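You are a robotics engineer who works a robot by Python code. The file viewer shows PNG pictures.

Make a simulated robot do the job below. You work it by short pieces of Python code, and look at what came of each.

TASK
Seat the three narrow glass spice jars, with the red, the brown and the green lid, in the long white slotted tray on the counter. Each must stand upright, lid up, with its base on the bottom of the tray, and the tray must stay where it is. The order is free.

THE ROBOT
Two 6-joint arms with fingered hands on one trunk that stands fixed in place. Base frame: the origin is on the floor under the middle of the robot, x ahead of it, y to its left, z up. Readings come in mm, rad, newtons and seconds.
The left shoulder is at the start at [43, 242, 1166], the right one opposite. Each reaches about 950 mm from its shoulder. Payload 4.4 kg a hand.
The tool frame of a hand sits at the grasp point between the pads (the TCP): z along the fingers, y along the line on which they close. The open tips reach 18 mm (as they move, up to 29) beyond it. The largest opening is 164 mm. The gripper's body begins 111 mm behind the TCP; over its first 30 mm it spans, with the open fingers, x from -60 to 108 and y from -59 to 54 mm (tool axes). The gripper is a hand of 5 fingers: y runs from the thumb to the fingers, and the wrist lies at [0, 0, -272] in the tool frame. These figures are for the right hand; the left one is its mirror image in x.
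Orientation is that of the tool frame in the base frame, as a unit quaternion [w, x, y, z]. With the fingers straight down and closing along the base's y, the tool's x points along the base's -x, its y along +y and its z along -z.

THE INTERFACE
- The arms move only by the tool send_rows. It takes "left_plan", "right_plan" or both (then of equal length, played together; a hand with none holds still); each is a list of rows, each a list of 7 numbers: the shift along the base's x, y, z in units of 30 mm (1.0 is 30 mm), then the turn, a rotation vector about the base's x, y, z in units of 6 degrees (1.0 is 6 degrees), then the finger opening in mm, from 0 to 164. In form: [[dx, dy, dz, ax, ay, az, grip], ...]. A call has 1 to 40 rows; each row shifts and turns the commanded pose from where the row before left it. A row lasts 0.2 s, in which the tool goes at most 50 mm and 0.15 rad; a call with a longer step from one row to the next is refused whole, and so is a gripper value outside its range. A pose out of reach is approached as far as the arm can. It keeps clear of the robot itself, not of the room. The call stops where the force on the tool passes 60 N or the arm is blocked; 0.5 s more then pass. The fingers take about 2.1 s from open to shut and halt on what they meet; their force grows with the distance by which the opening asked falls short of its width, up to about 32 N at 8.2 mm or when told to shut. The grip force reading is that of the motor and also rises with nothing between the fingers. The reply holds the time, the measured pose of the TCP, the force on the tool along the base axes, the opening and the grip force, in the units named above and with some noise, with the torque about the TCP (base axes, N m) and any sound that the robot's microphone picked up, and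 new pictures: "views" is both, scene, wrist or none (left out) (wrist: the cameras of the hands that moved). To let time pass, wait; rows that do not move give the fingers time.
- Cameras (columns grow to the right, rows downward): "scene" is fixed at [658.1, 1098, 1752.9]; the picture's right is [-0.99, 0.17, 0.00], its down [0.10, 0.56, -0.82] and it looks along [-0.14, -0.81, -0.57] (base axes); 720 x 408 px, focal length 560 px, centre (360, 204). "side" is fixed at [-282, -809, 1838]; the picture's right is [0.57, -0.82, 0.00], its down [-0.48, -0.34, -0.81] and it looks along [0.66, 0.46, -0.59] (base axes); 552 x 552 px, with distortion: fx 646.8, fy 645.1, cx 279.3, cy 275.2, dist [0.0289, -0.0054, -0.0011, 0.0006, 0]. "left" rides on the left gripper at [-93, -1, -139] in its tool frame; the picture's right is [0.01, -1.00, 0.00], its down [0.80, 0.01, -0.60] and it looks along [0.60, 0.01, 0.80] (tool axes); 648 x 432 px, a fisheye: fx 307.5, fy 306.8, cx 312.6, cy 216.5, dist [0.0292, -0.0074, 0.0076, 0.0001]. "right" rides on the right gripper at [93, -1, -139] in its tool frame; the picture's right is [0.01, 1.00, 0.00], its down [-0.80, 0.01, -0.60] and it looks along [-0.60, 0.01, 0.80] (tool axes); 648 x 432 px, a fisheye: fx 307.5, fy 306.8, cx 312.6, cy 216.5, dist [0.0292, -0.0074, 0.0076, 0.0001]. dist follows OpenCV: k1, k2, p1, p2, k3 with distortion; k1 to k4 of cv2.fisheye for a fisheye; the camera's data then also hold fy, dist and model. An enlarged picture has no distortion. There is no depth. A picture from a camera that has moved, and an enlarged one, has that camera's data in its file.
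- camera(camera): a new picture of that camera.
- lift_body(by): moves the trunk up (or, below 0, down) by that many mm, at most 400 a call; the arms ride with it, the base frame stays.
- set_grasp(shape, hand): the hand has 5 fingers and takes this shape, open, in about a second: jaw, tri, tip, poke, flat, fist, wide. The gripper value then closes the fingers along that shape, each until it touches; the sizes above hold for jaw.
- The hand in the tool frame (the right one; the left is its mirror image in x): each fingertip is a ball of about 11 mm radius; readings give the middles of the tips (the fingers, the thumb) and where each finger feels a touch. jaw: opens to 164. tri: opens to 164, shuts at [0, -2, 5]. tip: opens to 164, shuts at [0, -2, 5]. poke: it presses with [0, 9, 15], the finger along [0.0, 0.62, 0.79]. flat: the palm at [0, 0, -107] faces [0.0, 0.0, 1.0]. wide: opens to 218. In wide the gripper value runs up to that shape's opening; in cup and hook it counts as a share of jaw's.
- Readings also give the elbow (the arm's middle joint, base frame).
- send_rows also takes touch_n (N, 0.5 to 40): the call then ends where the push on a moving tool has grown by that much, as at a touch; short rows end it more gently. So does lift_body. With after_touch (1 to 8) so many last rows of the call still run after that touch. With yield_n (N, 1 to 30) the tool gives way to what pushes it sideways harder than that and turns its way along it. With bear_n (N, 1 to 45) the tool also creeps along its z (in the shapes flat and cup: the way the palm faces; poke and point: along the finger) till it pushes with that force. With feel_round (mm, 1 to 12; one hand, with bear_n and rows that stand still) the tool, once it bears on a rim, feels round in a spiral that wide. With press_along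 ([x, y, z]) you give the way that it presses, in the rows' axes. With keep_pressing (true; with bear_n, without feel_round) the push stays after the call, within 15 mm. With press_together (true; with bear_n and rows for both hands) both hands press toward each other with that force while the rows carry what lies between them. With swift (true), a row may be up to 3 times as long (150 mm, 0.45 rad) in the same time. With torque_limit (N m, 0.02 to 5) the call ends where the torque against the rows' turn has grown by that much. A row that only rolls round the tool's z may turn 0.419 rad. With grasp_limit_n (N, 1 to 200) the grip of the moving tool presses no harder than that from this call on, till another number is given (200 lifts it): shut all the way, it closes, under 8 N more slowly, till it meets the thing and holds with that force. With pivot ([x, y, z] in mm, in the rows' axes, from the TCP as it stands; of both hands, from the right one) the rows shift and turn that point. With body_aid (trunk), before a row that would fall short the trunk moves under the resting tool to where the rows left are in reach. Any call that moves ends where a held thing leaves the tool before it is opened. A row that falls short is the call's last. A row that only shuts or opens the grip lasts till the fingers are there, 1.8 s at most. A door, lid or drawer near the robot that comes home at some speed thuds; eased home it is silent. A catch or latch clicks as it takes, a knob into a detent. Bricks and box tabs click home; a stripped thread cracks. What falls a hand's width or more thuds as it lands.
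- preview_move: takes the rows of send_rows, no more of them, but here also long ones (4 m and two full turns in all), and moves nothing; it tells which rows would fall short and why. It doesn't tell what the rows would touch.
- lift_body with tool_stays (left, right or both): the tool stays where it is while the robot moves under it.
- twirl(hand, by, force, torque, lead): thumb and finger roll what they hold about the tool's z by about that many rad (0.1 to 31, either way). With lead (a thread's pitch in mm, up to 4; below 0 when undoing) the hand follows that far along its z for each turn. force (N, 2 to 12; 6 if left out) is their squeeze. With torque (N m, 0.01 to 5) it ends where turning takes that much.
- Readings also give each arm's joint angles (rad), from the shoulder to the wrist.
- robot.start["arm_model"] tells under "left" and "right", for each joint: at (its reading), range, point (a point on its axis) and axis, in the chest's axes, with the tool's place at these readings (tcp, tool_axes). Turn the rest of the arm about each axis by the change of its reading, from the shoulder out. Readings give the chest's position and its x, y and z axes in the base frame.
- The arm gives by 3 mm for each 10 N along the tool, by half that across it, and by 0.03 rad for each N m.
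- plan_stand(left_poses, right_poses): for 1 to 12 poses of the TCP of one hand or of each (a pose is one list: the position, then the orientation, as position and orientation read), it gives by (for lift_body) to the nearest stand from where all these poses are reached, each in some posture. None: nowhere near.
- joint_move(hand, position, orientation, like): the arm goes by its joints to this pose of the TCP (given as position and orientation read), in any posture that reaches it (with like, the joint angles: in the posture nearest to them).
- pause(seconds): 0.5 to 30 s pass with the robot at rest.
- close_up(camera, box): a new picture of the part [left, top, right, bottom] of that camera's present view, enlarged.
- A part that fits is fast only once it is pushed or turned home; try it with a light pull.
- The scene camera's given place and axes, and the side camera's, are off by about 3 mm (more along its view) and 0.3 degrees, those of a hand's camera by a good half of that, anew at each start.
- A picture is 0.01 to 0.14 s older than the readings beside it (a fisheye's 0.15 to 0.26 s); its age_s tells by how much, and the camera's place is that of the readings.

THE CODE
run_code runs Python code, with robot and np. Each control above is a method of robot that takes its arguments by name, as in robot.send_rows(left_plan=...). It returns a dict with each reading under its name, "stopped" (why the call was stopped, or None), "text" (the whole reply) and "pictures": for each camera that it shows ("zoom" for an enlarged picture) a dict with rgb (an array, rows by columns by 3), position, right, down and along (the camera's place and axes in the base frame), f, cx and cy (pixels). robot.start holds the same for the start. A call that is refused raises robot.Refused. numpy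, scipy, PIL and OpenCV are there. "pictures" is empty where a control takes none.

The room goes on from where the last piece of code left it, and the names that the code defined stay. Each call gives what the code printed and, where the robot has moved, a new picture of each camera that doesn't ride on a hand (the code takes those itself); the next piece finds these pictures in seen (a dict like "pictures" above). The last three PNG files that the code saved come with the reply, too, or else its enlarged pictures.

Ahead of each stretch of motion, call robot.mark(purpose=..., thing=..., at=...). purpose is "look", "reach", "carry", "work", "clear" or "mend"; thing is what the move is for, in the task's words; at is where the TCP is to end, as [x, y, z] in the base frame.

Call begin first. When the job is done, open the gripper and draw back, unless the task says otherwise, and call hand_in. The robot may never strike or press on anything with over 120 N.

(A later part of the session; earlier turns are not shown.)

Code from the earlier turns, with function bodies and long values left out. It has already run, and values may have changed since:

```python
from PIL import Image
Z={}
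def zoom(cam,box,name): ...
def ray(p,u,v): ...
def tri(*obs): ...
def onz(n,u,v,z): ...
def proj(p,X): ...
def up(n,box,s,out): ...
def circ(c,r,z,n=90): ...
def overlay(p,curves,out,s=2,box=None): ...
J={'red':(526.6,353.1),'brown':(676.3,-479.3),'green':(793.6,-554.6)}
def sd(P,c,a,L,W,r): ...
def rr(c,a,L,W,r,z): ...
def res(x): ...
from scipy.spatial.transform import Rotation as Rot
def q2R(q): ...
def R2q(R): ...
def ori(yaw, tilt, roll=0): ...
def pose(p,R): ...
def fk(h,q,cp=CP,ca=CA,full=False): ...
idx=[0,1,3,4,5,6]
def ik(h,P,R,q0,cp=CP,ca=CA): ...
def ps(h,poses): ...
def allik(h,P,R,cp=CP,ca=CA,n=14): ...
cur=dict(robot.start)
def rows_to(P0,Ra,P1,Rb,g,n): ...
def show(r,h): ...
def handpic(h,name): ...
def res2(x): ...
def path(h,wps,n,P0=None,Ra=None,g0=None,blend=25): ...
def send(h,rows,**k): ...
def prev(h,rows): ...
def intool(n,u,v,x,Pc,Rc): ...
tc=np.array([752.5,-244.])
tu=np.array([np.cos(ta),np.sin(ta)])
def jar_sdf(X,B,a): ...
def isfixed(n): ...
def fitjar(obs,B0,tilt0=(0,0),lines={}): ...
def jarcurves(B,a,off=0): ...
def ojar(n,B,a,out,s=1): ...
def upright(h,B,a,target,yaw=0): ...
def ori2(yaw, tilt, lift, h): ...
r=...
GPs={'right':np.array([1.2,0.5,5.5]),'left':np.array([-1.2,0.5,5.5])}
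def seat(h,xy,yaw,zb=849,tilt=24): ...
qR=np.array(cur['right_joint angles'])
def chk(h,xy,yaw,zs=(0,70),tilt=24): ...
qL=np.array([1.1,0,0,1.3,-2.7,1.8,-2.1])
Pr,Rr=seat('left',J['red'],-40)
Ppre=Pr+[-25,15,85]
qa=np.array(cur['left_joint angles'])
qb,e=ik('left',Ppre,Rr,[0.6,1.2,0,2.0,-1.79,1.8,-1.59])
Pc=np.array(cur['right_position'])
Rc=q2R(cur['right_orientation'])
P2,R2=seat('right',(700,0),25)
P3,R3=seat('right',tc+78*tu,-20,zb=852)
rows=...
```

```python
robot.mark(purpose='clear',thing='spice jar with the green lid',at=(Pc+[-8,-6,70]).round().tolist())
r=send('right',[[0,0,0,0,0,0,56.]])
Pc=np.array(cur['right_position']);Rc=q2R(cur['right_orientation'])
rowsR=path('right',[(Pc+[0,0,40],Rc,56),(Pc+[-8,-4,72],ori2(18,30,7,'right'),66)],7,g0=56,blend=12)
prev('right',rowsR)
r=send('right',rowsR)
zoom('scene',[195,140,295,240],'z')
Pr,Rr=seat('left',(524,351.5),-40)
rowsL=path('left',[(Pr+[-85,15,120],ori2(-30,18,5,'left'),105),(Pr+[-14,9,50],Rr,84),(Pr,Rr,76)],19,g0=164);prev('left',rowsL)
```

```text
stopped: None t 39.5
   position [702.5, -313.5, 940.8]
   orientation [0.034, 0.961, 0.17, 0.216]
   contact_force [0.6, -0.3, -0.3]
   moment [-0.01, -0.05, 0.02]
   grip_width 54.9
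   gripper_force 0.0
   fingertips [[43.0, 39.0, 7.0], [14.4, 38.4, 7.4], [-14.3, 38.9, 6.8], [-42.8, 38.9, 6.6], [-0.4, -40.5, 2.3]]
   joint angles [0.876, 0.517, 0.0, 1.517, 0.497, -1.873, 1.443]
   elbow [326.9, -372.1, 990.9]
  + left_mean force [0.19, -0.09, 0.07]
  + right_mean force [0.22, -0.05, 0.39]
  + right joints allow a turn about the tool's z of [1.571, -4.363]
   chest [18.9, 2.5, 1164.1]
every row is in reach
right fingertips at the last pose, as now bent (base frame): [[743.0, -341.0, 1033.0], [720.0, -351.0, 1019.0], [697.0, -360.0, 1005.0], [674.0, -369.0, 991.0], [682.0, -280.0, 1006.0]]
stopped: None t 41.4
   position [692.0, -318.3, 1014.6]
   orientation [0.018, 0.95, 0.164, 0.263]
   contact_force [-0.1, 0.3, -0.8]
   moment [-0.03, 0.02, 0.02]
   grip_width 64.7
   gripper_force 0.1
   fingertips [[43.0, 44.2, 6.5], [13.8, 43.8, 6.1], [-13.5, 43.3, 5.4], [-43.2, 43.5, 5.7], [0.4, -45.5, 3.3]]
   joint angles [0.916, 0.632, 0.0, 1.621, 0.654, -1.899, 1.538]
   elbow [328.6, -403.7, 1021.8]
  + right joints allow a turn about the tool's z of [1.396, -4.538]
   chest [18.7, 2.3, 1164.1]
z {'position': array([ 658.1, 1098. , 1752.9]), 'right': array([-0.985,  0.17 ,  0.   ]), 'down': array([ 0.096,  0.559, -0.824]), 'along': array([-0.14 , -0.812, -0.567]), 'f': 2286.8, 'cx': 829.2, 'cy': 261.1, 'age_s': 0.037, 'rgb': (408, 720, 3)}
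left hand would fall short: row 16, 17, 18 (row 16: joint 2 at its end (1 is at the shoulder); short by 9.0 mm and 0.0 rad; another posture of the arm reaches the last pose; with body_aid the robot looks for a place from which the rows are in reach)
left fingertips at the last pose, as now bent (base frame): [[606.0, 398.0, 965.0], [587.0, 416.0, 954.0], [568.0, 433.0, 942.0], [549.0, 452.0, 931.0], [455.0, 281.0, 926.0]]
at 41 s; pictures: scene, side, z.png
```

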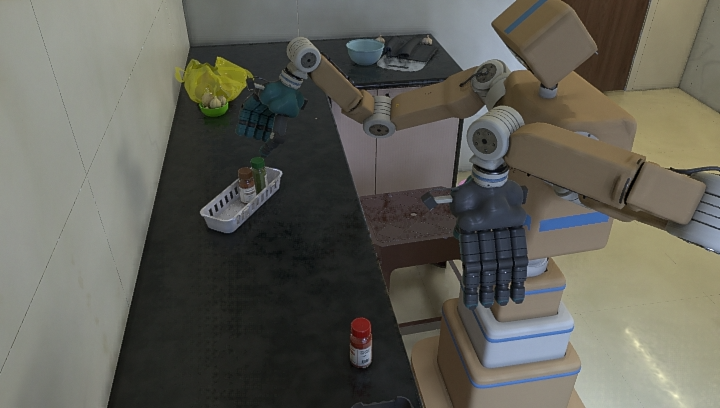

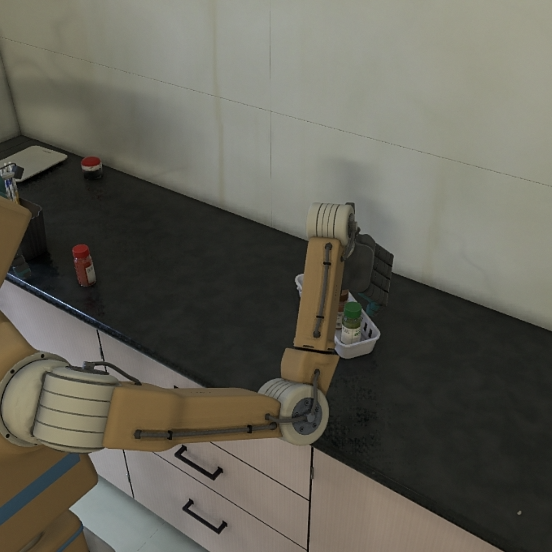

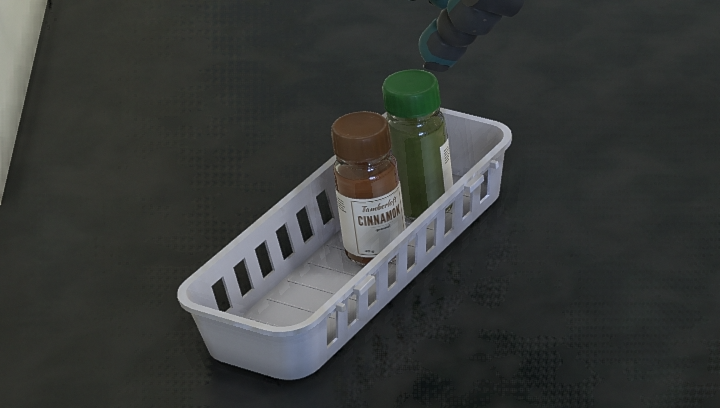

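```python
robot.mark(purpose='reach',thing='spice jar with the red lid',at=Pr.round().tolist())
r=robot.set_grasp(shape='tri',hand='left');show(r,'left')
Ppre=Pr+[-22,10,80]
qb,e=ik('left',Ppre,Rr,[0.6,1.2,0,2.0,-1.79,1.8,-1.59]);print(Ppre,qb,e)
r=robot.joint_move(hand='left',position=Ppre.tolist(),orientation=R2q(Rr),like=qb.tolist());show(r,'left')
p=handpic('left','l1')
uv=proj(p,[524,351.5,951])[0];print(uv)
p=zoom('left',[int(uv[0]-50),int(uv[1]-45),int(uv[0]+50),int(uv[1]+55)],'l1z')
ojar('l1z',np.array([524,351.5,849]),np.array([0,0,1.]),'o1.png')
```

```text
stopped: None t 42.3
   position [300.0, 336.0, 1065.1]
   orientation [-0.002, 0.0, 1.0, 0.001]
   contact_force [0.2, -0.1, -0.5]
   moment [0.03, 0.0, 0.0]
   grip_width 163.9
   gripper_force 0.1
   fingertips [[-42.7, 93.1, 6.1], [-13.5, 93.2, 5.3], [14.6, 93.4, 5.9], [43.7, 92.5, 6.5], [-0.2, -97.3, 3.1]]
   joint angles [0.51, 1.962, 0.0, 2.356, -0.976, 1.607, -0.71]
   elbow [59.5, 565.1, 1310.3]
   chest [18.8, 2.3, 1164.1]
[ 498.747  362.809 1019.632] [ 0.5    1.354  0.     2.071 -1.638  1.611 -1.617] 4.2268868917711926e-14
stopped: None t 45.0
   position [498.6, 362.8, 1020.4]
   orientation [0.217, 0.345, 0.913, -0.012]
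   contact_force [0.3, -0.1, -0.2]
   moment [0.0, -0.03, -0.02]
   grip_width 163.9
   gripper_force 0.1
   fingertips [[-42.7, 93.1, 6.1], [-13.5, 93.2, 5.3], [14.6, 93.4, 5.9], [43.7, 92.5, 6.5], [-0.2, -97.3, 3.1]]
   joint angles [0.482, 1.41, 0.0, 2.091, -1.6, 1.566, -1.602]
   elbow [142.5, 582.0, 1133.8]
   chest [20.0, 0.7, 1162.9]
[314.262 150.112]
l1z {'position': array([ 506.2,  327.5, 1183.1]), 'right': array([-0.644, -0.754, -0.133]), 'down': array([-0.76 ,  0.611,  0.221]), 'along': array([-0.086,  0.243, -0.966]), 'f': 1881.2, 'cx': 315.0, 'cy': 718.4, 'age_s': 0.26, 'rgb': (648, 648, 3)}
at 45 s; pictures: scene, side, l1.png, l1z.png, o1.png
```

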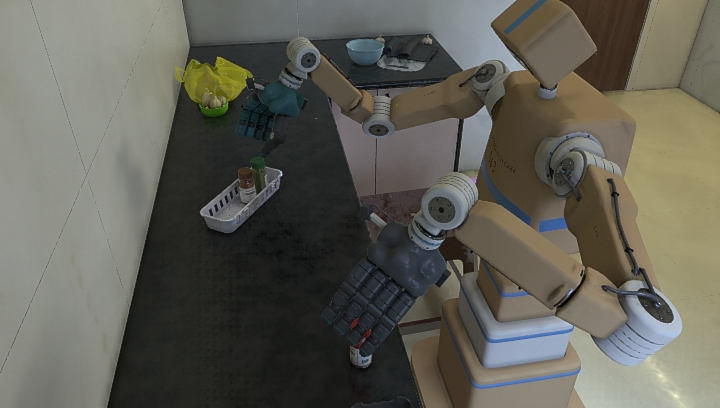

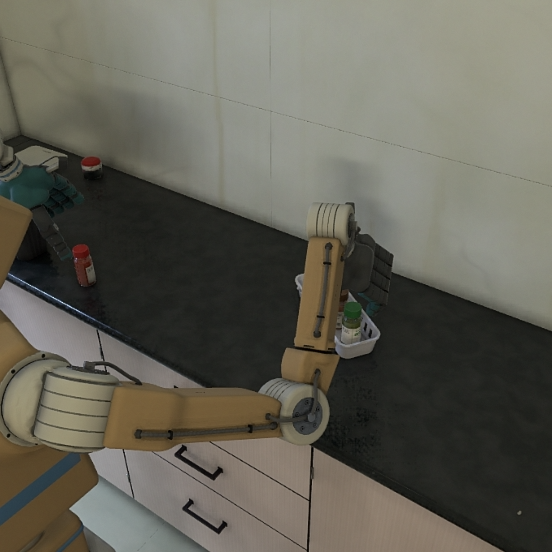

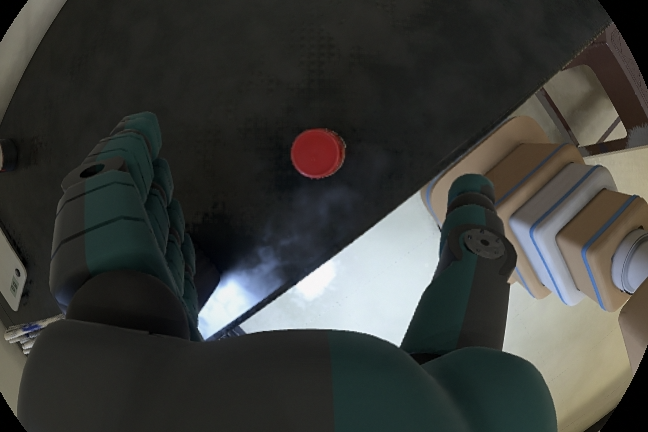

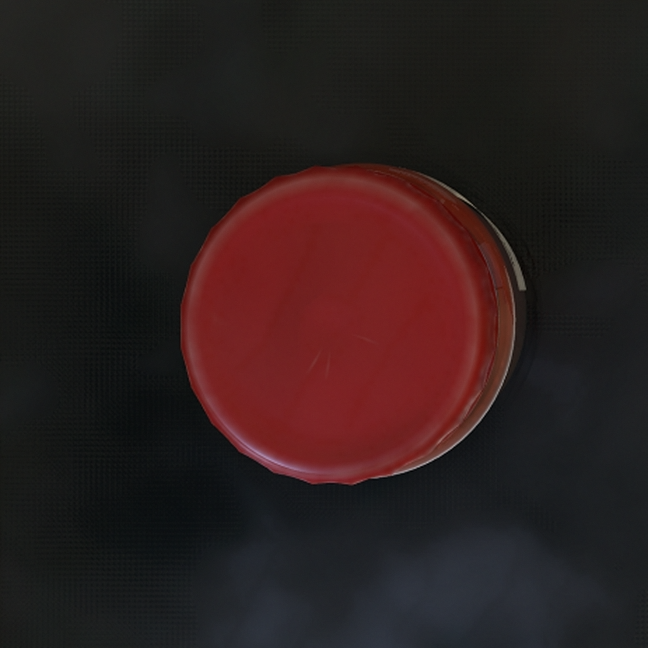

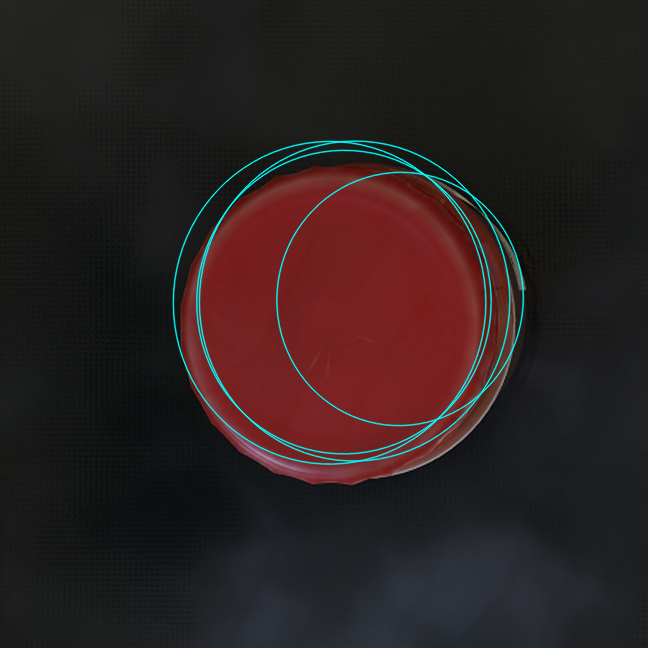

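```python
L=onz('l1z',335,325,949.5);print(L)
Pr,Rr=seat('left',L[:2],-40)
rows=path('left',[(Pr+[-7,4,35],Rr,85),(Pr,Rr,70)],9,g0=164);prev('left',rows)
t=robot.preview_move(left_plan=rows)['text']
if t.startswith('every'):
    r=send('left',rows)
    p=zoom('left',[263,145,363,245],'l2z')
    Rc=q2R(cur['left_orientation']);Pc=np.array(cur['left_position']);G=Pc+Rc.apply(GPs['left']);print(G,Pr)
    overlay(p,[circ(G,19.3,949),circ(G,21.3,849),circ(G,1,949)],'o1.png',s=1)
    handpic('left','l2')
```

```text
[521.6 352.2 949.5]
every row is in reach
left fingertips at the last pose, as now bent (base frame): [[609.0, 396.0, 963.0], [590.0, 414.0, 951.0], [571.0, 432.0, 940.0], [552.0, 450.0, 928.0], [458.0, 279.0, 923.0]]
stopped: None t 47.4
   position [517.8, 352.8, 938.5]
   orientation [0.214, 0.347, 0.913, -0.011]
   contact_force [0.4, 0.6, 0.2]
   moment [-0.01, 0.02, 0.0]
   grip_width 67.5
   gripper_force 0.1
   fingertips [[-42.8, 45.1, 6.4], [-14.1, 45.5, 6.2], [14.3, 44.9, 6.1], [43.0, 44.5, 6.3], [0.2, -48.1, 2.7]]
   joint angles [0.408, 1.122, 0.0, 2.087, -1.885, 1.651, -1.665]
   elbow [158.3, 552.5, 1039.1]
  + left joints allow a turn about the tool's z of [1.222, -4.538]
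   chest [20.3, 0.5, 1162.9]
l2z {'position': array([ 525.1,  317. , 1099.2]), 'right': array([-0.645, -0.752, -0.137]), 'down': array([-0.76 ,  0.61 ,  0.225]), 'along': array([-0.086,  0.249, -0.965]), 'f': 1944.3, 'cx': 321.2, 'cy': 465.0, 'age_s': 0.239, 'rgb': (648, 648, 3)}
[521.028 351.497 934.047] [518.347 353.509 939.632]
at 47 s; pictures: scene, side, l2z.png, o1.png, l2.png
```

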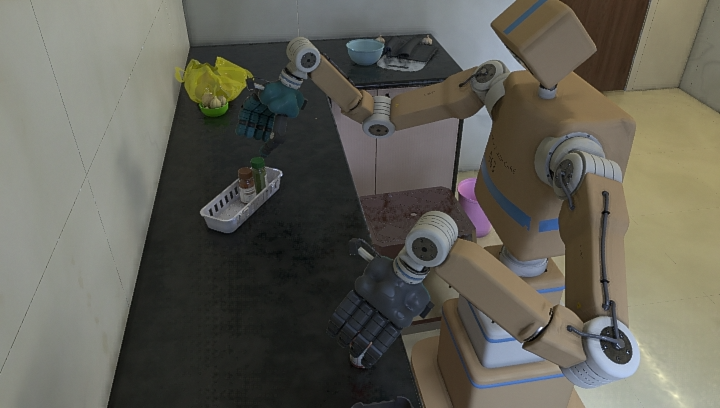

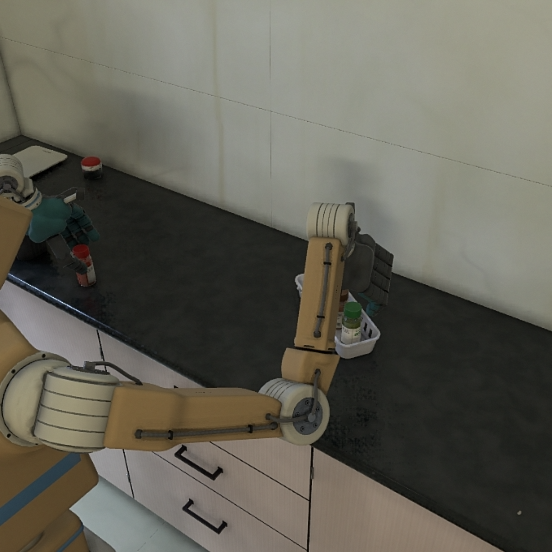

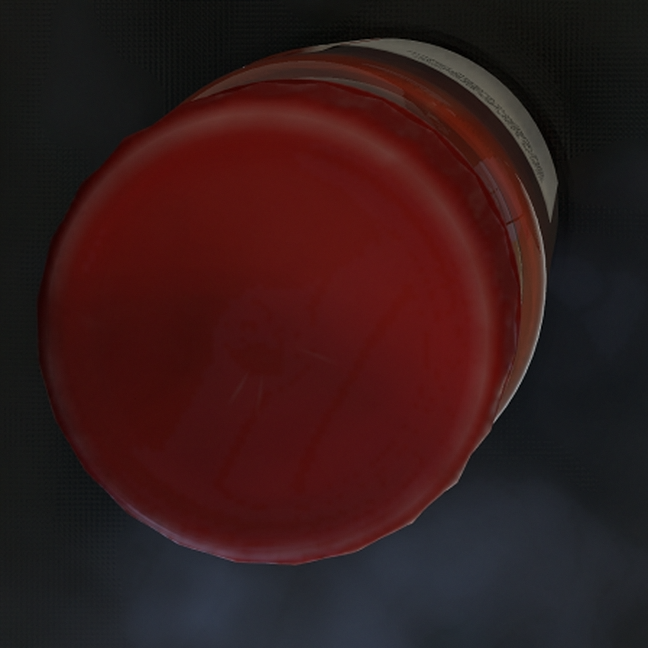

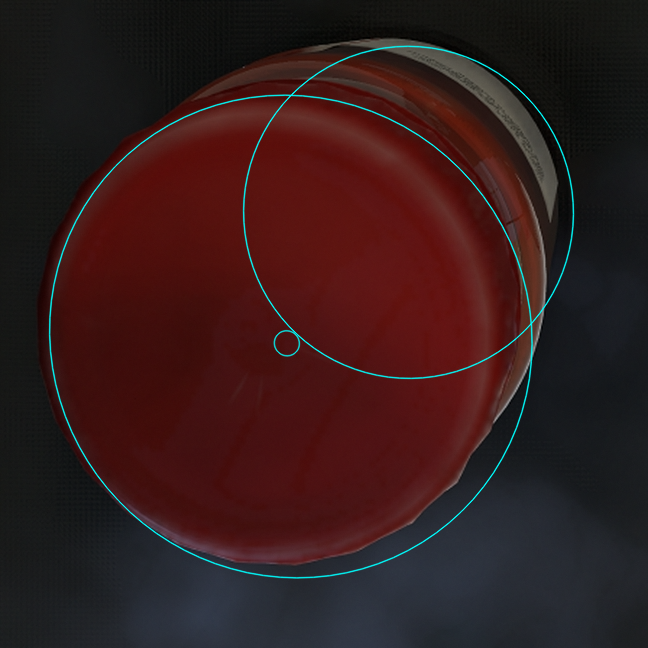

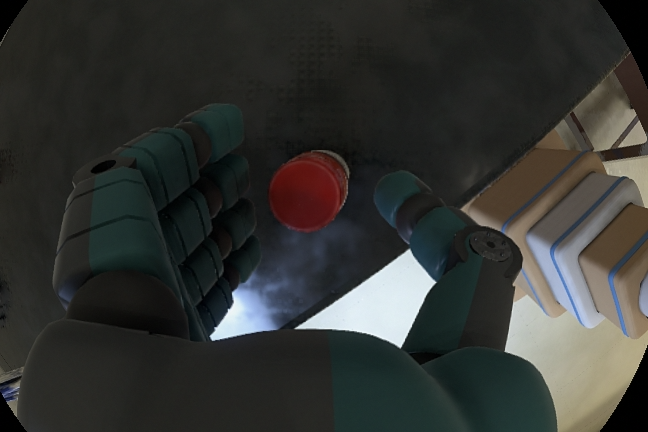

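```python
r=send('left',[[1/30,0.5/30,1/30,0,0,0,55.],[0,0,0,0,0,0,20.]],grasp_limit_n=14)
Pc=np.array(cur['left_position'])
XY=(700.,0.)
P2,R2=seat('left',XY,-64)
rows=path('left',[(Pc+[0,0,30],Rr,20),(Pc+[45,-40,48],ori2(-45,24,7.5,'left'),20),(P2+[-8,45,45],ori2(-63,24,7.5,'left'),20),(P2+[0,0,12],R2,20)],20,blend=24)
prev('left',rows)
handpic('left','l3');zoom('side',[40,220,130,310],'z')
```

```text
stopped: None t 49.7
   position [519.7, 354.1, 940.2]
   orientation [0.214, 0.347, 0.913, -0.01]
   contact_force [-0.1, 0.6, 0.8]
   moment [-0.03, 0.0, -0.03]
   grip_width 32.9
   gripper_force 13.9
   fingertips [[-43.3, 24.1, 6.4], [-14.7, 25.2, 6.3], [14.0, 24.2, 6.6], [43.2, 25.3, 6.5], [-0.6, -30.9, 3.9]]
   joint angles [0.415, 1.117, 0.0, 2.079, -1.887, 1.656, -1.67]
   elbow [159.9, 550.4, 1034.6]
  + left_touch [None, [-11.7, 17.4, 4.5], None, None, [-2.4, -19.8, 2.4]]
  + left joints allow a turn about the tool's z of [1.222, -4.712]
   chest [20.4, 0.6, 1162.9]
left hand would fall short: row 9, 11 (row 9: joint 5 at its end (1 is at the shoulder); short by 22.0 mm and 0.017 rad; another posture of the arm reaches the last pose; with body_aid the robot looks for a place from which the rows are in reach)
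left fingertips at the last pose, as now bent (base frame): [[736.0, -25.0, 966.0], [726.0, -1.0, 955.0], [716.0, 23.0, 943.0], [706.0, 47.0, 931.0], [671.0, -12.0, 944.0]]
z {'position': array([-282., -809., 1838.]), 'right': array([ 0.573, -0.82 ,  0.   ]), 'down': array([-0.483, -0.338, -0.808]), 'along': array([ 0.662,  0.463, -0.59 ]), 'f': 3962.9, 'cx': 1463.4, 'cy': 338.1, 'age_s': 0.031, 'rgb': (552, 552, 3)}
at 50 s; pictures: scene, side, l3.png, z.png
```

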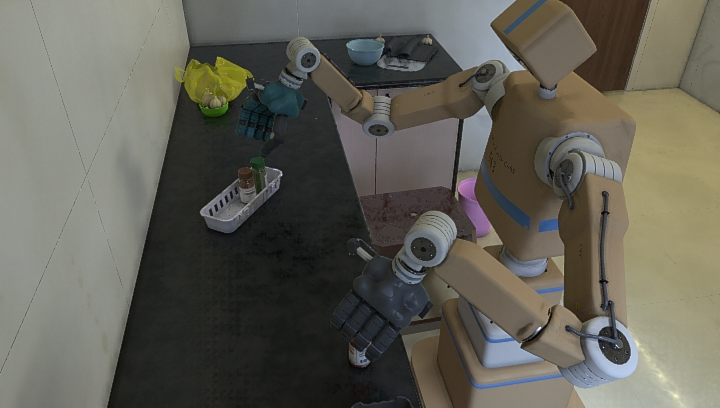

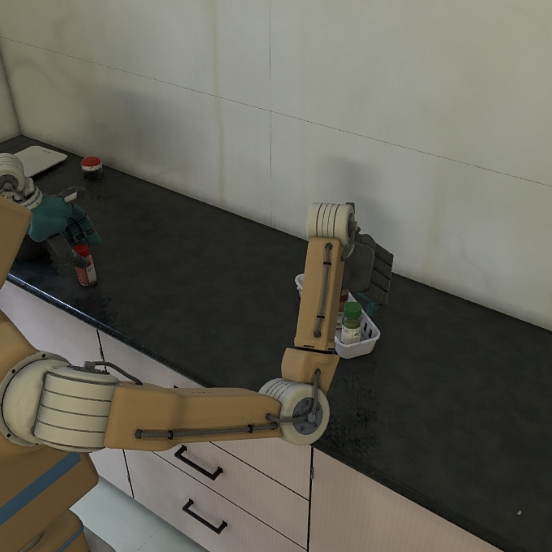

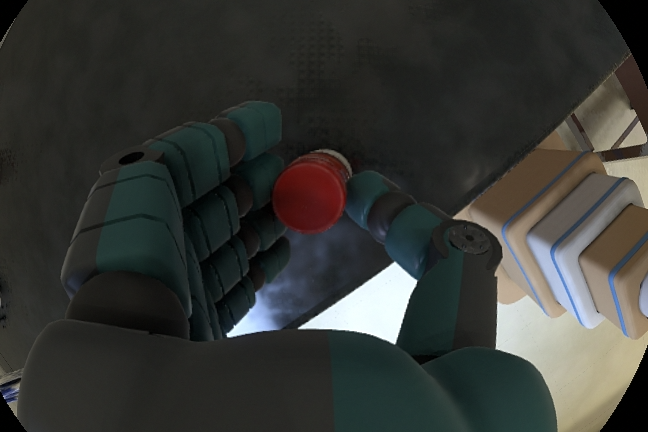

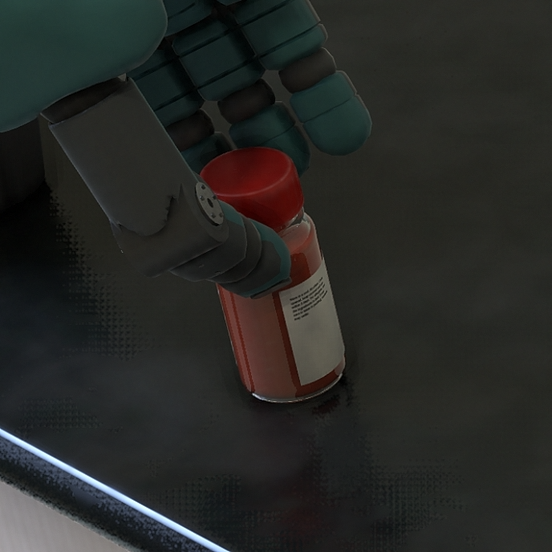

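```python
def carryL(P0):
    return path('left',[(Pc+[8,-3,28],ori2(-42,24,7.5,'left'),20),(np.array([630,270,Pc[2]+38]),ori2(-56,25,7.5,'left'),20),(np.array([688,130,Pc[2]+38]),ori2(-63,25,7.5,'left'),20),(P2+[-2,25,34],R2,20),(P2+[0,0,13],R2,20)],20,blend=24,P0=P0)
rows=carryL(None);prev('left',rows)
P=Pc.copy();R=q2R(cur['left_orientation']);q=np.array(cur['left_joint angles'])
for w in rows:
    P=P+np.array(w[:3])*30;R=Rot.from_rotvec(np.radians(np.array(w[3:6])*6))*R;q,e=ik('left',P,R,q);print(P.round(0),q[idx].round(2),round(e,1))
```

```text
every row is in reach
left fingertips at the last pose, as now bent (base frame): [[736.0, -25.0, 968.0], [726.0, -1.0, 956.0], [716.0, 23.0, 944.0], [706.0, 48.0, 933.0], [670.0, -12.0, 945.0]]
[522. 353. 948.] [ 0.45  1.09  2.04 -1.89  1.69 -1.7 ] 0.0
[526. 351. 958.] [ 0.48  1.09  2.03 -1.88  1.71 -1.71] 0.0
[536. 345. 966.] [ 0.53  1.05  2.   -1.89  1.75 -1.74] 0.0
[550. 334. 970.] [ 0.59  0.97  1.95 -1.93  1.81 -1.8 ] 0.0
[568. 319. 972.] [ 0.65  0.89  1.9  -1.99  1.86 -1.86] 0.0
[588. 304. 974.] [ 0.71  0.8   1.83 -2.05  1.9  -1.94] 0.0
[609. 286. 976.] [ 0.77  0.73  1.75 -2.11  1.92 -2.02] 0.0
[629. 266. 978.] [ 0.83  0.65  1.67 -2.17  1.94 -2.1 ] 0.0
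[643. 240. 978.] [ 0.88  0.57  1.63 -2.24  1.96 -2.13] 0.0
[654. 211. 978.] [ 0.92  0.49  1.58 -2.31  1.97 -2.16] 0.0
[666. 183. 978.] [ 0.96  0.42  1.53 -2.37  1.97 -2.19] 0.0
[678. 155. 978.] [ 1.    0.36  1.47 -2.43  1.96 -2.22] 0.0
[686. 128. 978.] [ 1.04  0.3   1.42 -2.48  1.94 -2.24] 0.0
[690. 101. 977.] [ 1.06  0.24  1.39 -2.54  1.94 -2.24] 0.0
[692.  75. 976.] [ 1.08  0.18  1.36 -2.59  1.93 -2.24] 0.0
[694.  52. 975.] [ 1.11  0.14  1.33 -2.64  1.92 -2.23] 0.0
[695.  33. 971.] [ 1.12  0.1   1.3  -2.67  1.9  -2.23] 0.0
[696.  19. 965.] [ 1.12  0.07  1.28 -2.7   1.88 -2.23] 0.0
[697.   9. 958.] [ 1.12  0.05  1.26 -2.73  1.86 -2.24] 0.0
[698.   3. 953.] [ 1.12  0.03  1.25 -2.74  1.85 -2.24] 0.0
at 50 s; pictures: scene, side
```

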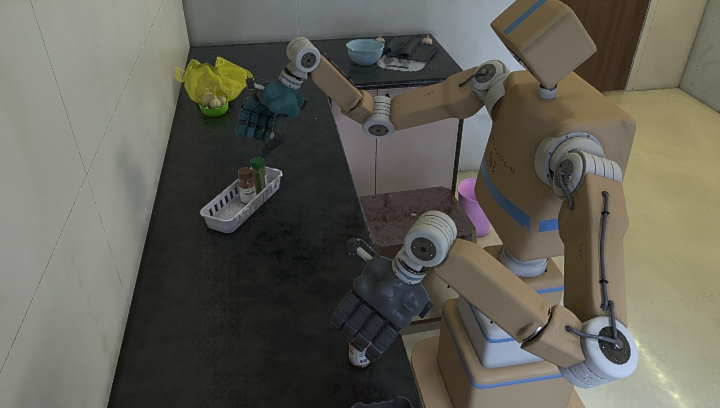

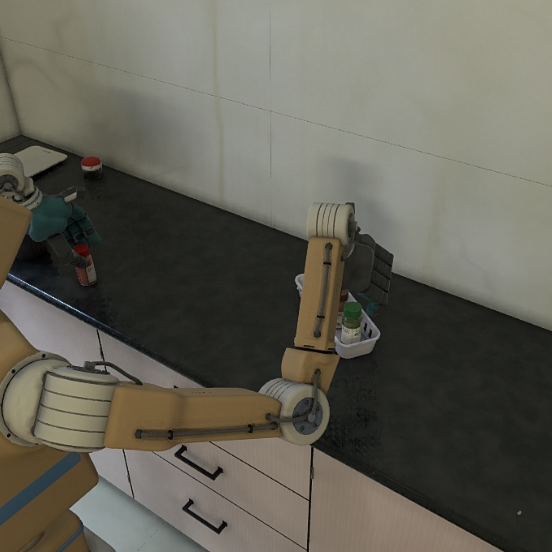

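```python
robot.mark(purpose='carry',thing='spice jar with the red lid',at=P2.round().tolist())
r=send('left',rows[:1])
nt=sum(t is not None for t in (r.get('left_touch') or []))
if nt>=3 and not r['stopped'] and 27<r['left_grip_width']<36:
    r=send('left',rows[1:])
Rc=q2R(cur['left_orientation']);Pc=np.array(cur['left_position']);G=Pc+Rc.apply(GPs['left']);print(G)
def zoomat(cam,X,half,name):
    p=robot.camera(camera=cam)['pictures'][cam];u,v=proj(p,X)[0]
    r=robot.close_up(camera=cam,box=[int(u-half),int(v-half),int(u+half),int(v+half)]);Z[name]=r['pictures']['zoom'];Image.fromarray(Z[name]['rgb']).save(name+'.png')
zoomat('scene',G-[0,0,35],38,'a1');zoomat('left',G,55,'a2');zoomat('side',G-[0,0,35],34,'a3')
for n in ['a1','a2','a3']: ojar(n,G-[0,0,86.2],np.array([0,0,1.]),'o'+n+'.png')
```

```text
stopped: None t 50.4
   position [521.9, 351.5, 947.1]
   orientation [0.217, 0.354, 0.91, -0.012]
   contact_force [1.0, -0.6, -0.8]
   moment [0.03, 0.0, -0.03]
   grip_width 32.9
   gripper_force 14.1
   fingertips [[-43.3, 24.1, 6.4], [-14.7, 25.2, 6.3], [14.0, 24.2, 6.6], [43.2, 25.3, 6.5], [-0.6, -30.9, 3.9]]
   joint angles [0.435, 1.124, 0.0, 2.073, -1.869, 1.66, -1.679]
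   elbow [168.6, 550.5, 1040.8]
  + left_touch [None, [-11.0, 16.7, 4.0], None, None, [-2.1, -20.2, 2.5]]
  + left joints allow a turn about the tool's z of [1.222, -4.712]
   chest [20.5, 0.6, 1162.9]
[525.135 350.144 942.669]
at 51 s; pictures: scene, side, oa1.png, oa2.png, oa3.png
```

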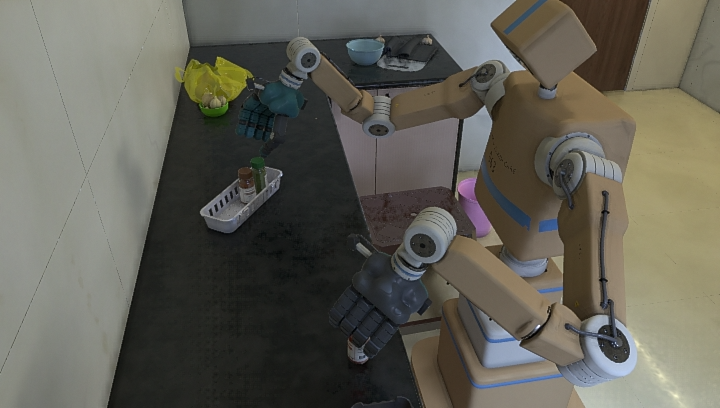

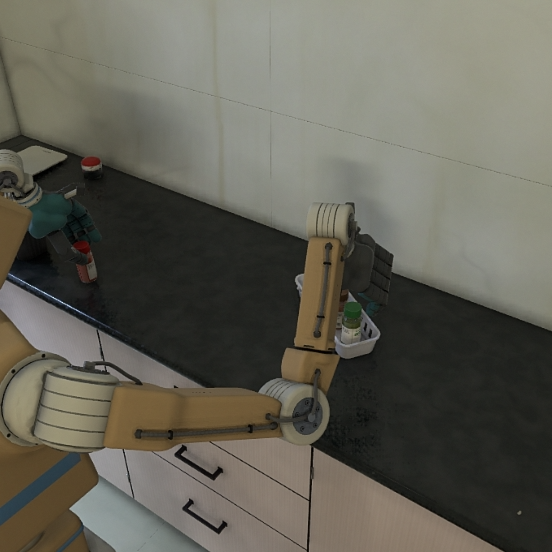

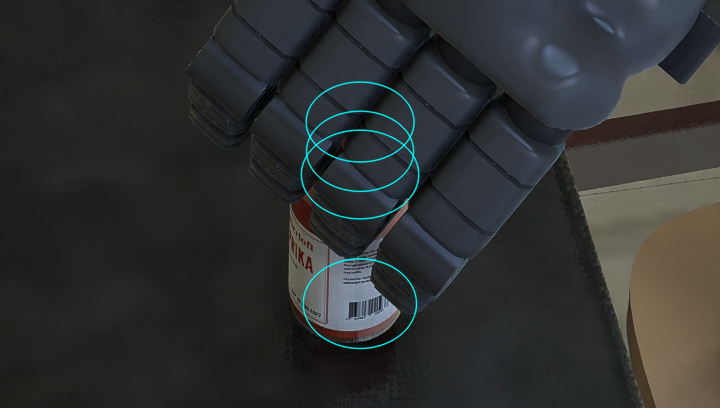

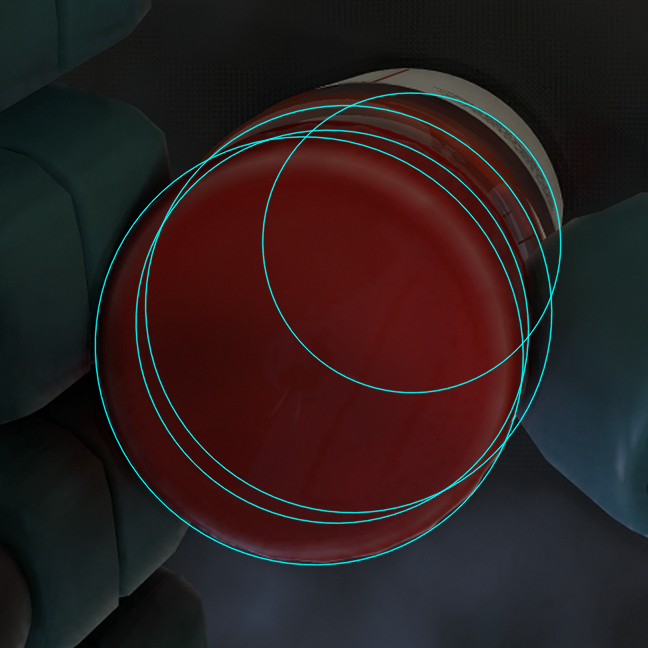

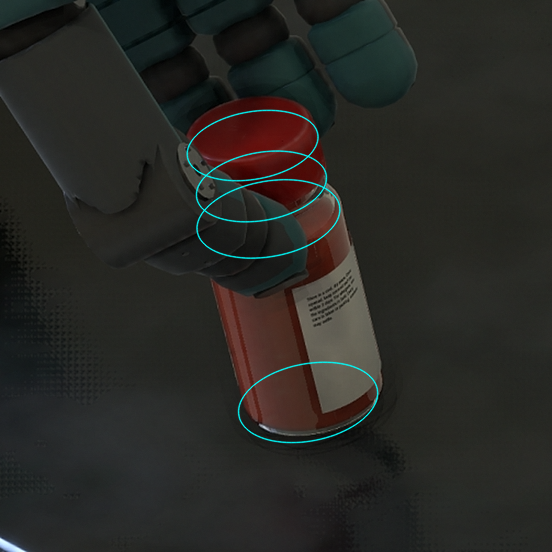

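```python
r=send('left',rows[1:])
Rc=q2R(cur['left_orientation']);Pc=np.array(cur['left_position']);G=Pc+Rc.apply(GPs['left']);print(G)
zoomat('scene',G-[0,0,35],34,'a1');zoomat('left',G,55,'a2');zoomat('side',G-[0,0,35],34,'a3')
for n in ['a1','a2','a3']: ojar(n,G-[0,0,86.2],np.array([0,0,1.]),'o'+n+'.png')
```

```text
stopped: None t 55.4
   position [697.6, 2.0, 952.4]
   orientation [0.213, 0.529, 0.82, -0.056]
   contact_force [1.2, 0.2, -1.3]
   moment [0.02, 0.0, 0.02]
   grip_width 32.5
   gripper_force 13.4
   fingertips [[-43.3, 24.1, 6.4], [-14.7, 25.2, 6.3], [14.0, 24.2, 6.6], [43.2, 25.3, 6.5], [-0.6, -30.9, 3.9]]
   joint angles [1.103, 0.031, 0.0, 1.309, -2.737, 1.878, -2.227]
   elbow [362.6, 185.7, 1009.8]
  + left_touch [None, [-11.9, 17.4, 3.9], None, None, [-2.2, -19.5, 1.5]]
  + left joints allow a turn about the tool's z of [0.698, -5.236]
   chest [22.9, -2.2, 1163.8]
[700.06   -0.538 947.99 ]
at 55 s; pictures: scene, side, oa1.png, oa2.png, oa3.png
```

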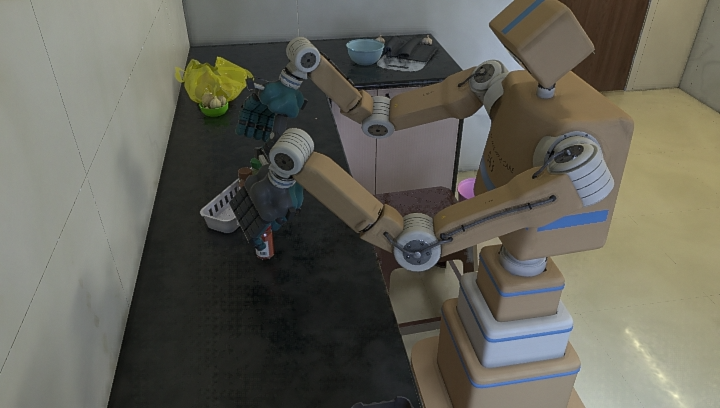

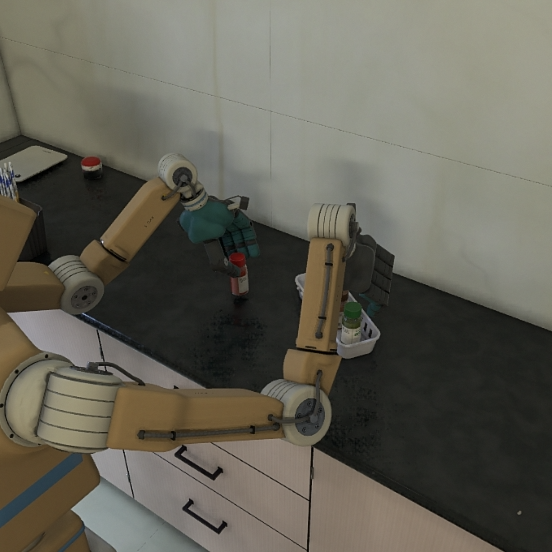

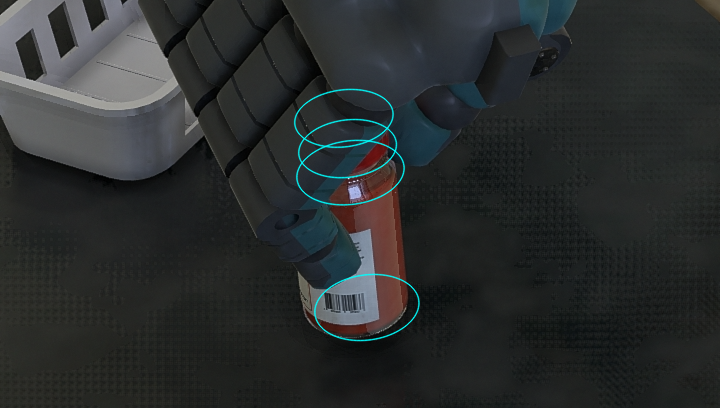

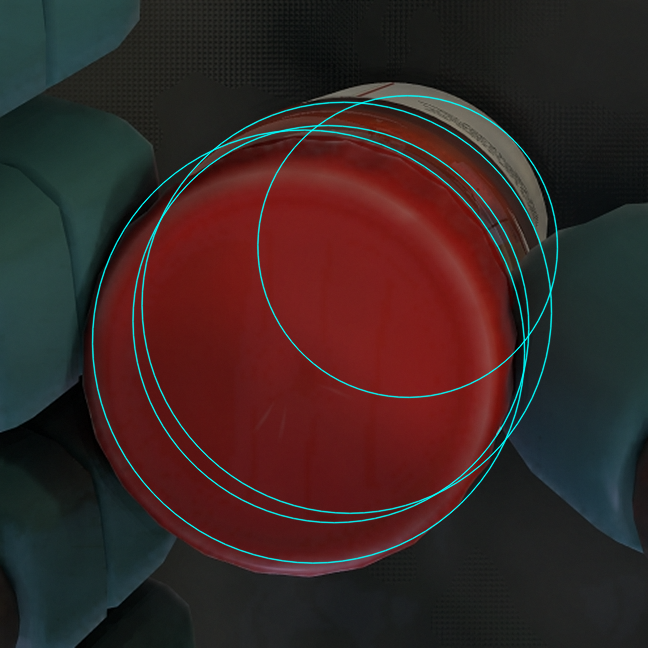

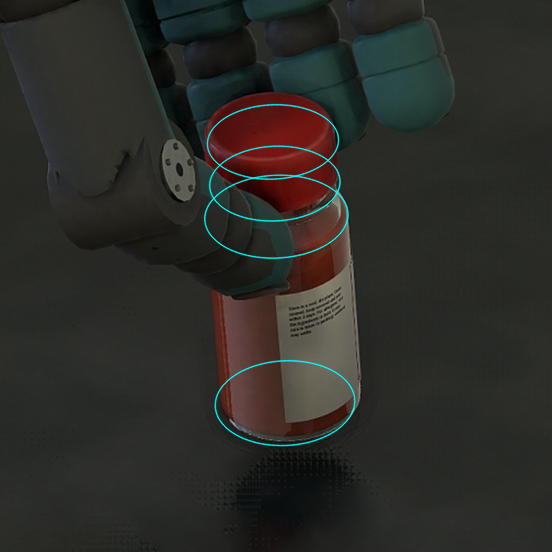

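```python
r=send('left',[[0,0,-4/30,0,0,0,20]]*2+[[0,0,-2/30,0,0,0,20]]*6,touch_n=2.5)
if r['stopped'] and 'changed' in r['stopped']:
    robot.mark(purpose='clear',thing='spice jar with the red lid',at=[560,300,1030])
    r=send('left',[[0,0,0,0,0,0,62.]])
Rc=q2R(cur['left_orientation']);Pc=np.array(cur['left_position']);G=Pc+Rc.apply(GPs['left']);print(G)
zoomat('left',G,55,'a2');zoomat('side',G-[0,0,35],34,'a3')
```

```text
stopped: stopped in row 7 (left hand): the force on the tool changed by as much as was asked; the commanded pose now lies on the row's line, as far along as the tool got t 57.4
   position [697.3, 4.3, 938.2]
   orientation [0.213, 0.529, 0.82, -0.056]
   contact_force [0.2, 1.3, -0.5]
   moment [0.01, -0.01, 0.01]
   grip_width 32.5
   gripper_force 14.1
   fingertips [[-43.3, 24.1, 6.4], [-14.7, 25.2, 6.3], [14.0, 24.2, 6.6], [43.2, 25.3, 6.5], [-0.6, -30.9, 3.9]]
   joint angles [1.077, 0.023, 0.0, 1.311, -2.749, 1.859, -2.241]
   elbow [357.4, 186.6, 1002.8]
  + left_touch [None, [-12.4, 18.3, 3.9], None, None, [-2.1, -20.6, 1.0]]
  + left joints allow a turn about the tool's z of [0.698, -5.236]
  + stopped in row 7 (left hand) the force on the tool changed by as much as was asked; the commanded pose now lies on the row's line, as far along as the tool got
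   chest [22.8, -2.3, 1163.8]
stopped: None t 58.8
   position [697.2, 4.2, 938.4]
   orientation [0.213, 0.529, 0.82, -0.056]
   contact_force [0.1, -0.8, 0.2]
   moment [0.0, -0.01, 0.0]
   grip_width 60.5
   gripper_force 0.1
   fingertips [[-43.0, 42.7, 6.3], [-13.6, 42.6, 7.6], [14.2, 41.7, 7.2], [43.9, 42.5, 6.6], [-1.1, -43.9, 2.4]]
   joint angles [1.079, 0.023, 0.0, 1.311, -2.749, 1.859, -2.241]
   elbow [357.4, 186.6, 1002.8]
  + left_mean force [0.01, -0.28, -0.12]
  + right_mean force [-0.03, -0.02, 0.21]
  + left joints allow a turn about the tool's z of [0.698, -5.236]
   chest [22.7, -2.2, 1163.8]
[699.66    1.662 933.99 ]
at 59 s; pictures: scene, side, a2.png, a3.png
```

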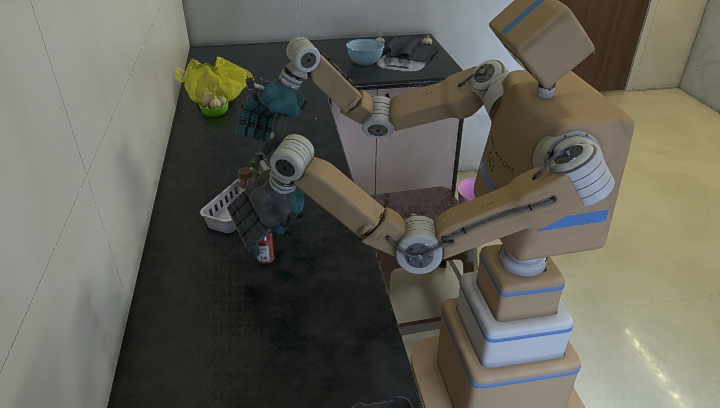

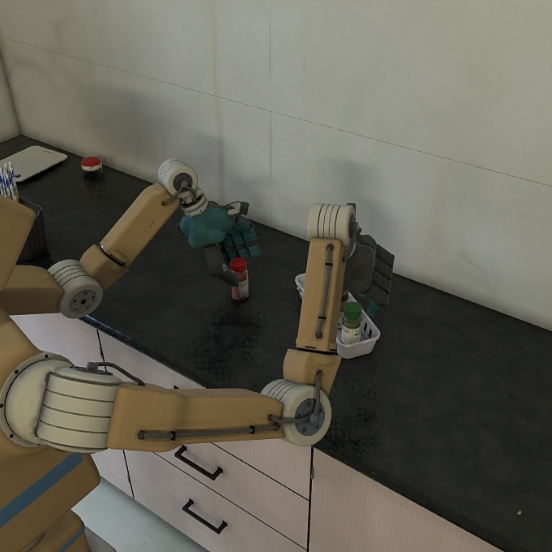

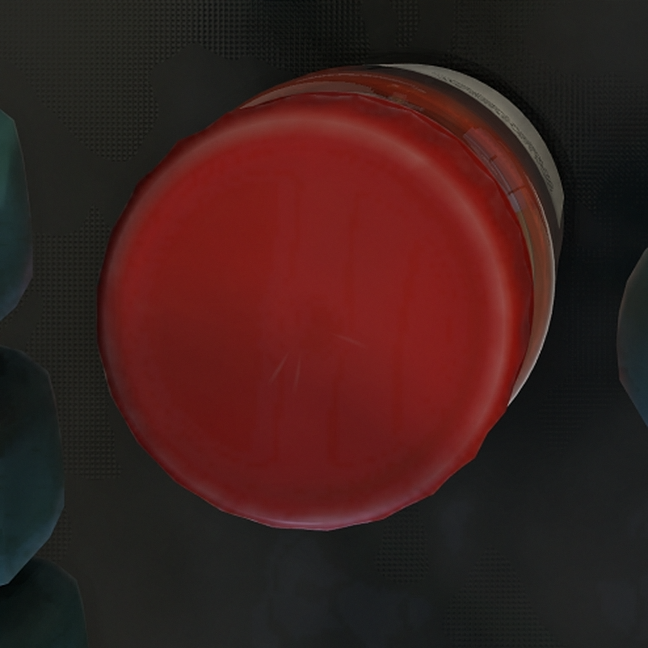

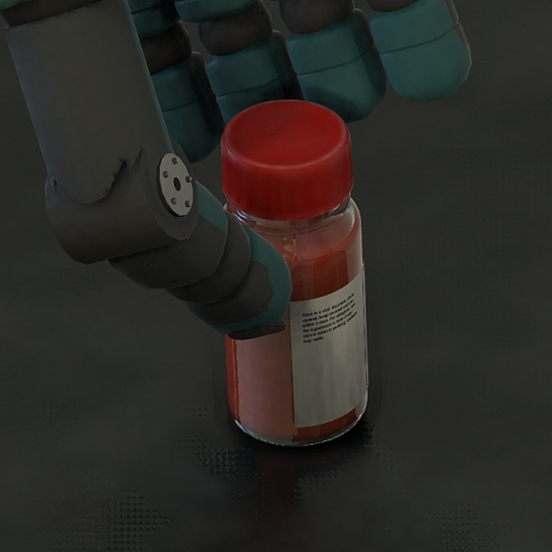

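```python
L=onz('a2',311,318,949);print(L)
PL=np.array(cur['left_position']);RL=q2R(cur['left_orientation'])
PR=np.array(cur['right_position']);RR=q2R(cur['right_orientation'])
P4,R4=seat('right',L[:2],25,zb=848.5)
N=24
rowsL=path('left',[(PL+[-6,18,52],RL,66),(np.array([680,130,1015]),ori2(-63,32,7.5,'left'),90),(np.array([560,330,1040]),ori2(-55,32,7.5,'left'),130)],18,g0=62,blend=20)
rowsL+=[[0,0,0,0,0,0,130.]]*(N-18)
rowsR=[[0,0,0,0,0,0,66.]]*3+path('right',[(np.array([712,-170,1016]),ori2(22,33,7.5,'right'),74),(P4+[-2,-22,68],ori2(25,28,7.5,'right'),80),(P4+[-3,-2,30],R4,78),(P4,R4,72)],N-3,g0=66,blend=16)
print(robot.preview_move(left_plan=rowsL,right_plan=rowsR)['text'])
a_,b_=PL.copy(),PR.copy();q=np.array(cur['right_joint angles']);R=RR
for l,w in zip(rowsL,rowsR):
    a_=a_+np.array(l[:3])*30;b_=b_+np.array(w[:3])*30;R=Rot.from_rotvec(np.radians(np.array(w[3:6])*6))*R;q,e=ik('right',b_,R,q);print(a_.round(0),b_.round(0),round(np.linalg.norm(a_-b_)),q[idx].round(2),round(e,1))
```

```text
[700.7  -2.  949. ]
every row is in reach
left fingertips at the last pose, as now bent (base frame): [[615.0, 318.0, 1062.0], [603.0, 339.0, 1047.0], [591.0, 360.0, 1033.0], [579.0, 381.0, 1017.0], [525.0, 302.0, 1032.0]]
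right fingertips at the last pose, as now bent (base frame): [[752.0, -21.0, 958.0], [729.0, -34.0, 946.0], [707.0, -46.0, 935.0], [683.0, -59.0, 923.0], [678.0, 42.0, 931.0]]
[696.   7. 946.] [ 693. -320. 1012.] 333 [ 0.92  0.62  1.59  0.64 -1.89  1.52] 0.0
[695.  11. 959.] [ 693. -320. 1012.] 335 [ 0.92  0.62  1.59  0.64 -1.89  1.52] 0.0
[693.  17. 975.] [ 693. -320. 1012.] 339 [ 0.92  0.62  1.59  0.64 -1.89  1.52] 0.0
[691.  29. 989.] [ 694. -313. 1012.] 343 [ 0.92  0.61  1.6   0.63 -1.89  1.52] 0.0
[688.  51. 997.] [ 695. -304. 1013.] 355 [ 0.93  0.59  1.6   0.61 -1.9   1.53] 0.0
[ 686.   77. 1003.] [ 697. -291. 1013.] 368 [ 0.93  0.56  1.61  0.59 -1.9   1.52] 0.0
[ 683.  104. 1009.] [ 698. -276. 1013.] 381 [ 0.94  0.52  1.61  0.56 -1.91  1.52] 0.0
[ 677.  133. 1015.] [ 701. -258. 1014.] 392 [ 0.95  0.48  1.62  0.52 -1.92  1.52] 0.0
[ 663.  159. 1019.] [ 703. -239. 1014.] 400 [ 0.97  0.43  1.62  0.48 -1.92  1.52] 0.0
[ 647.  185. 1022.] [ 706. -217. 1015.] 407 [ 0.98  0.38  1.62  0.43 -1.92  1.51] 0.0
[ 632.  211. 1025.] [ 709. -195. 1015.] 413 [ 0.99  0.33  1.61  0.38 -1.92  1.5 ] 0.0
[ 617.  235. 1028.] [ 711. -172. 1016.] 418 [ 1.    0.27  1.6   0.34 -1.92  1.49] 0.0
[ 603.  258. 1031.] [ 709. -148. 1015.] 420 [ 1.02  0.21  1.59  0.28 -1.93  1.49] 0.0
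[ 591.  279. 1034.] [ 707. -124. 1013.] 419 [ 1.04  0.15  1.57  0.22 -1.95  1.48] 0.0
[ 580.  297. 1036.] [ 704. -100. 1012.] 416 [ 1.06  0.09  1.55  0.17 -1.96  1.48] 0.0
[ 571.  312. 1038.] [ 701.  -76. 1010.] 410 [ 1.08  0.04  1.52  0.12 -1.96  1.48] 0.0
[ 564.  323. 1039.] [ 699.  -54. 1009.] 401 [ 1.1  -0.01  1.49  0.08 -1.96  1.48] 0.0
[ 560.  330. 1040.] [ 696.  -33. 1007.] 390 [ 1.12 -0.05  1.46  0.05 -1.96  1.49] 0.0
[ 560.  330. 1040.] [695. -19. 997.] 377 [ 1.13 -0.08  1.42  0.02 -1.95  1.49] 0.0
[ 560.  330. 1040.] [695. -11. 981.] 371 [ 1.12 -0.11  1.37 -0.01 -1.93  1.49] 0.0
[ 560.  330. 1040.] [695.  -6. 967.] 369 [ 1.12 -0.12  1.34 -0.02 -1.91  1.49] 0.0
[ 560.  330. 1040.] [696.  -4. 955.] 370 [ 1.1  -0.13  1.33 -0.04 -1.89  1.49] 0.0
[ 560.  330. 1040.] [697.  -3. 945.] 372 [ 1.09 -0.14  1.33 -0.05 -1.87  1.49] 0.0
[ 560.  330. 1040.] [697.  -2. 939.] 374 [ 1.08 -0.14  1.32 -0.05 -1.86  1.48] 0.0
at 59 s; pictures: scene, side
```

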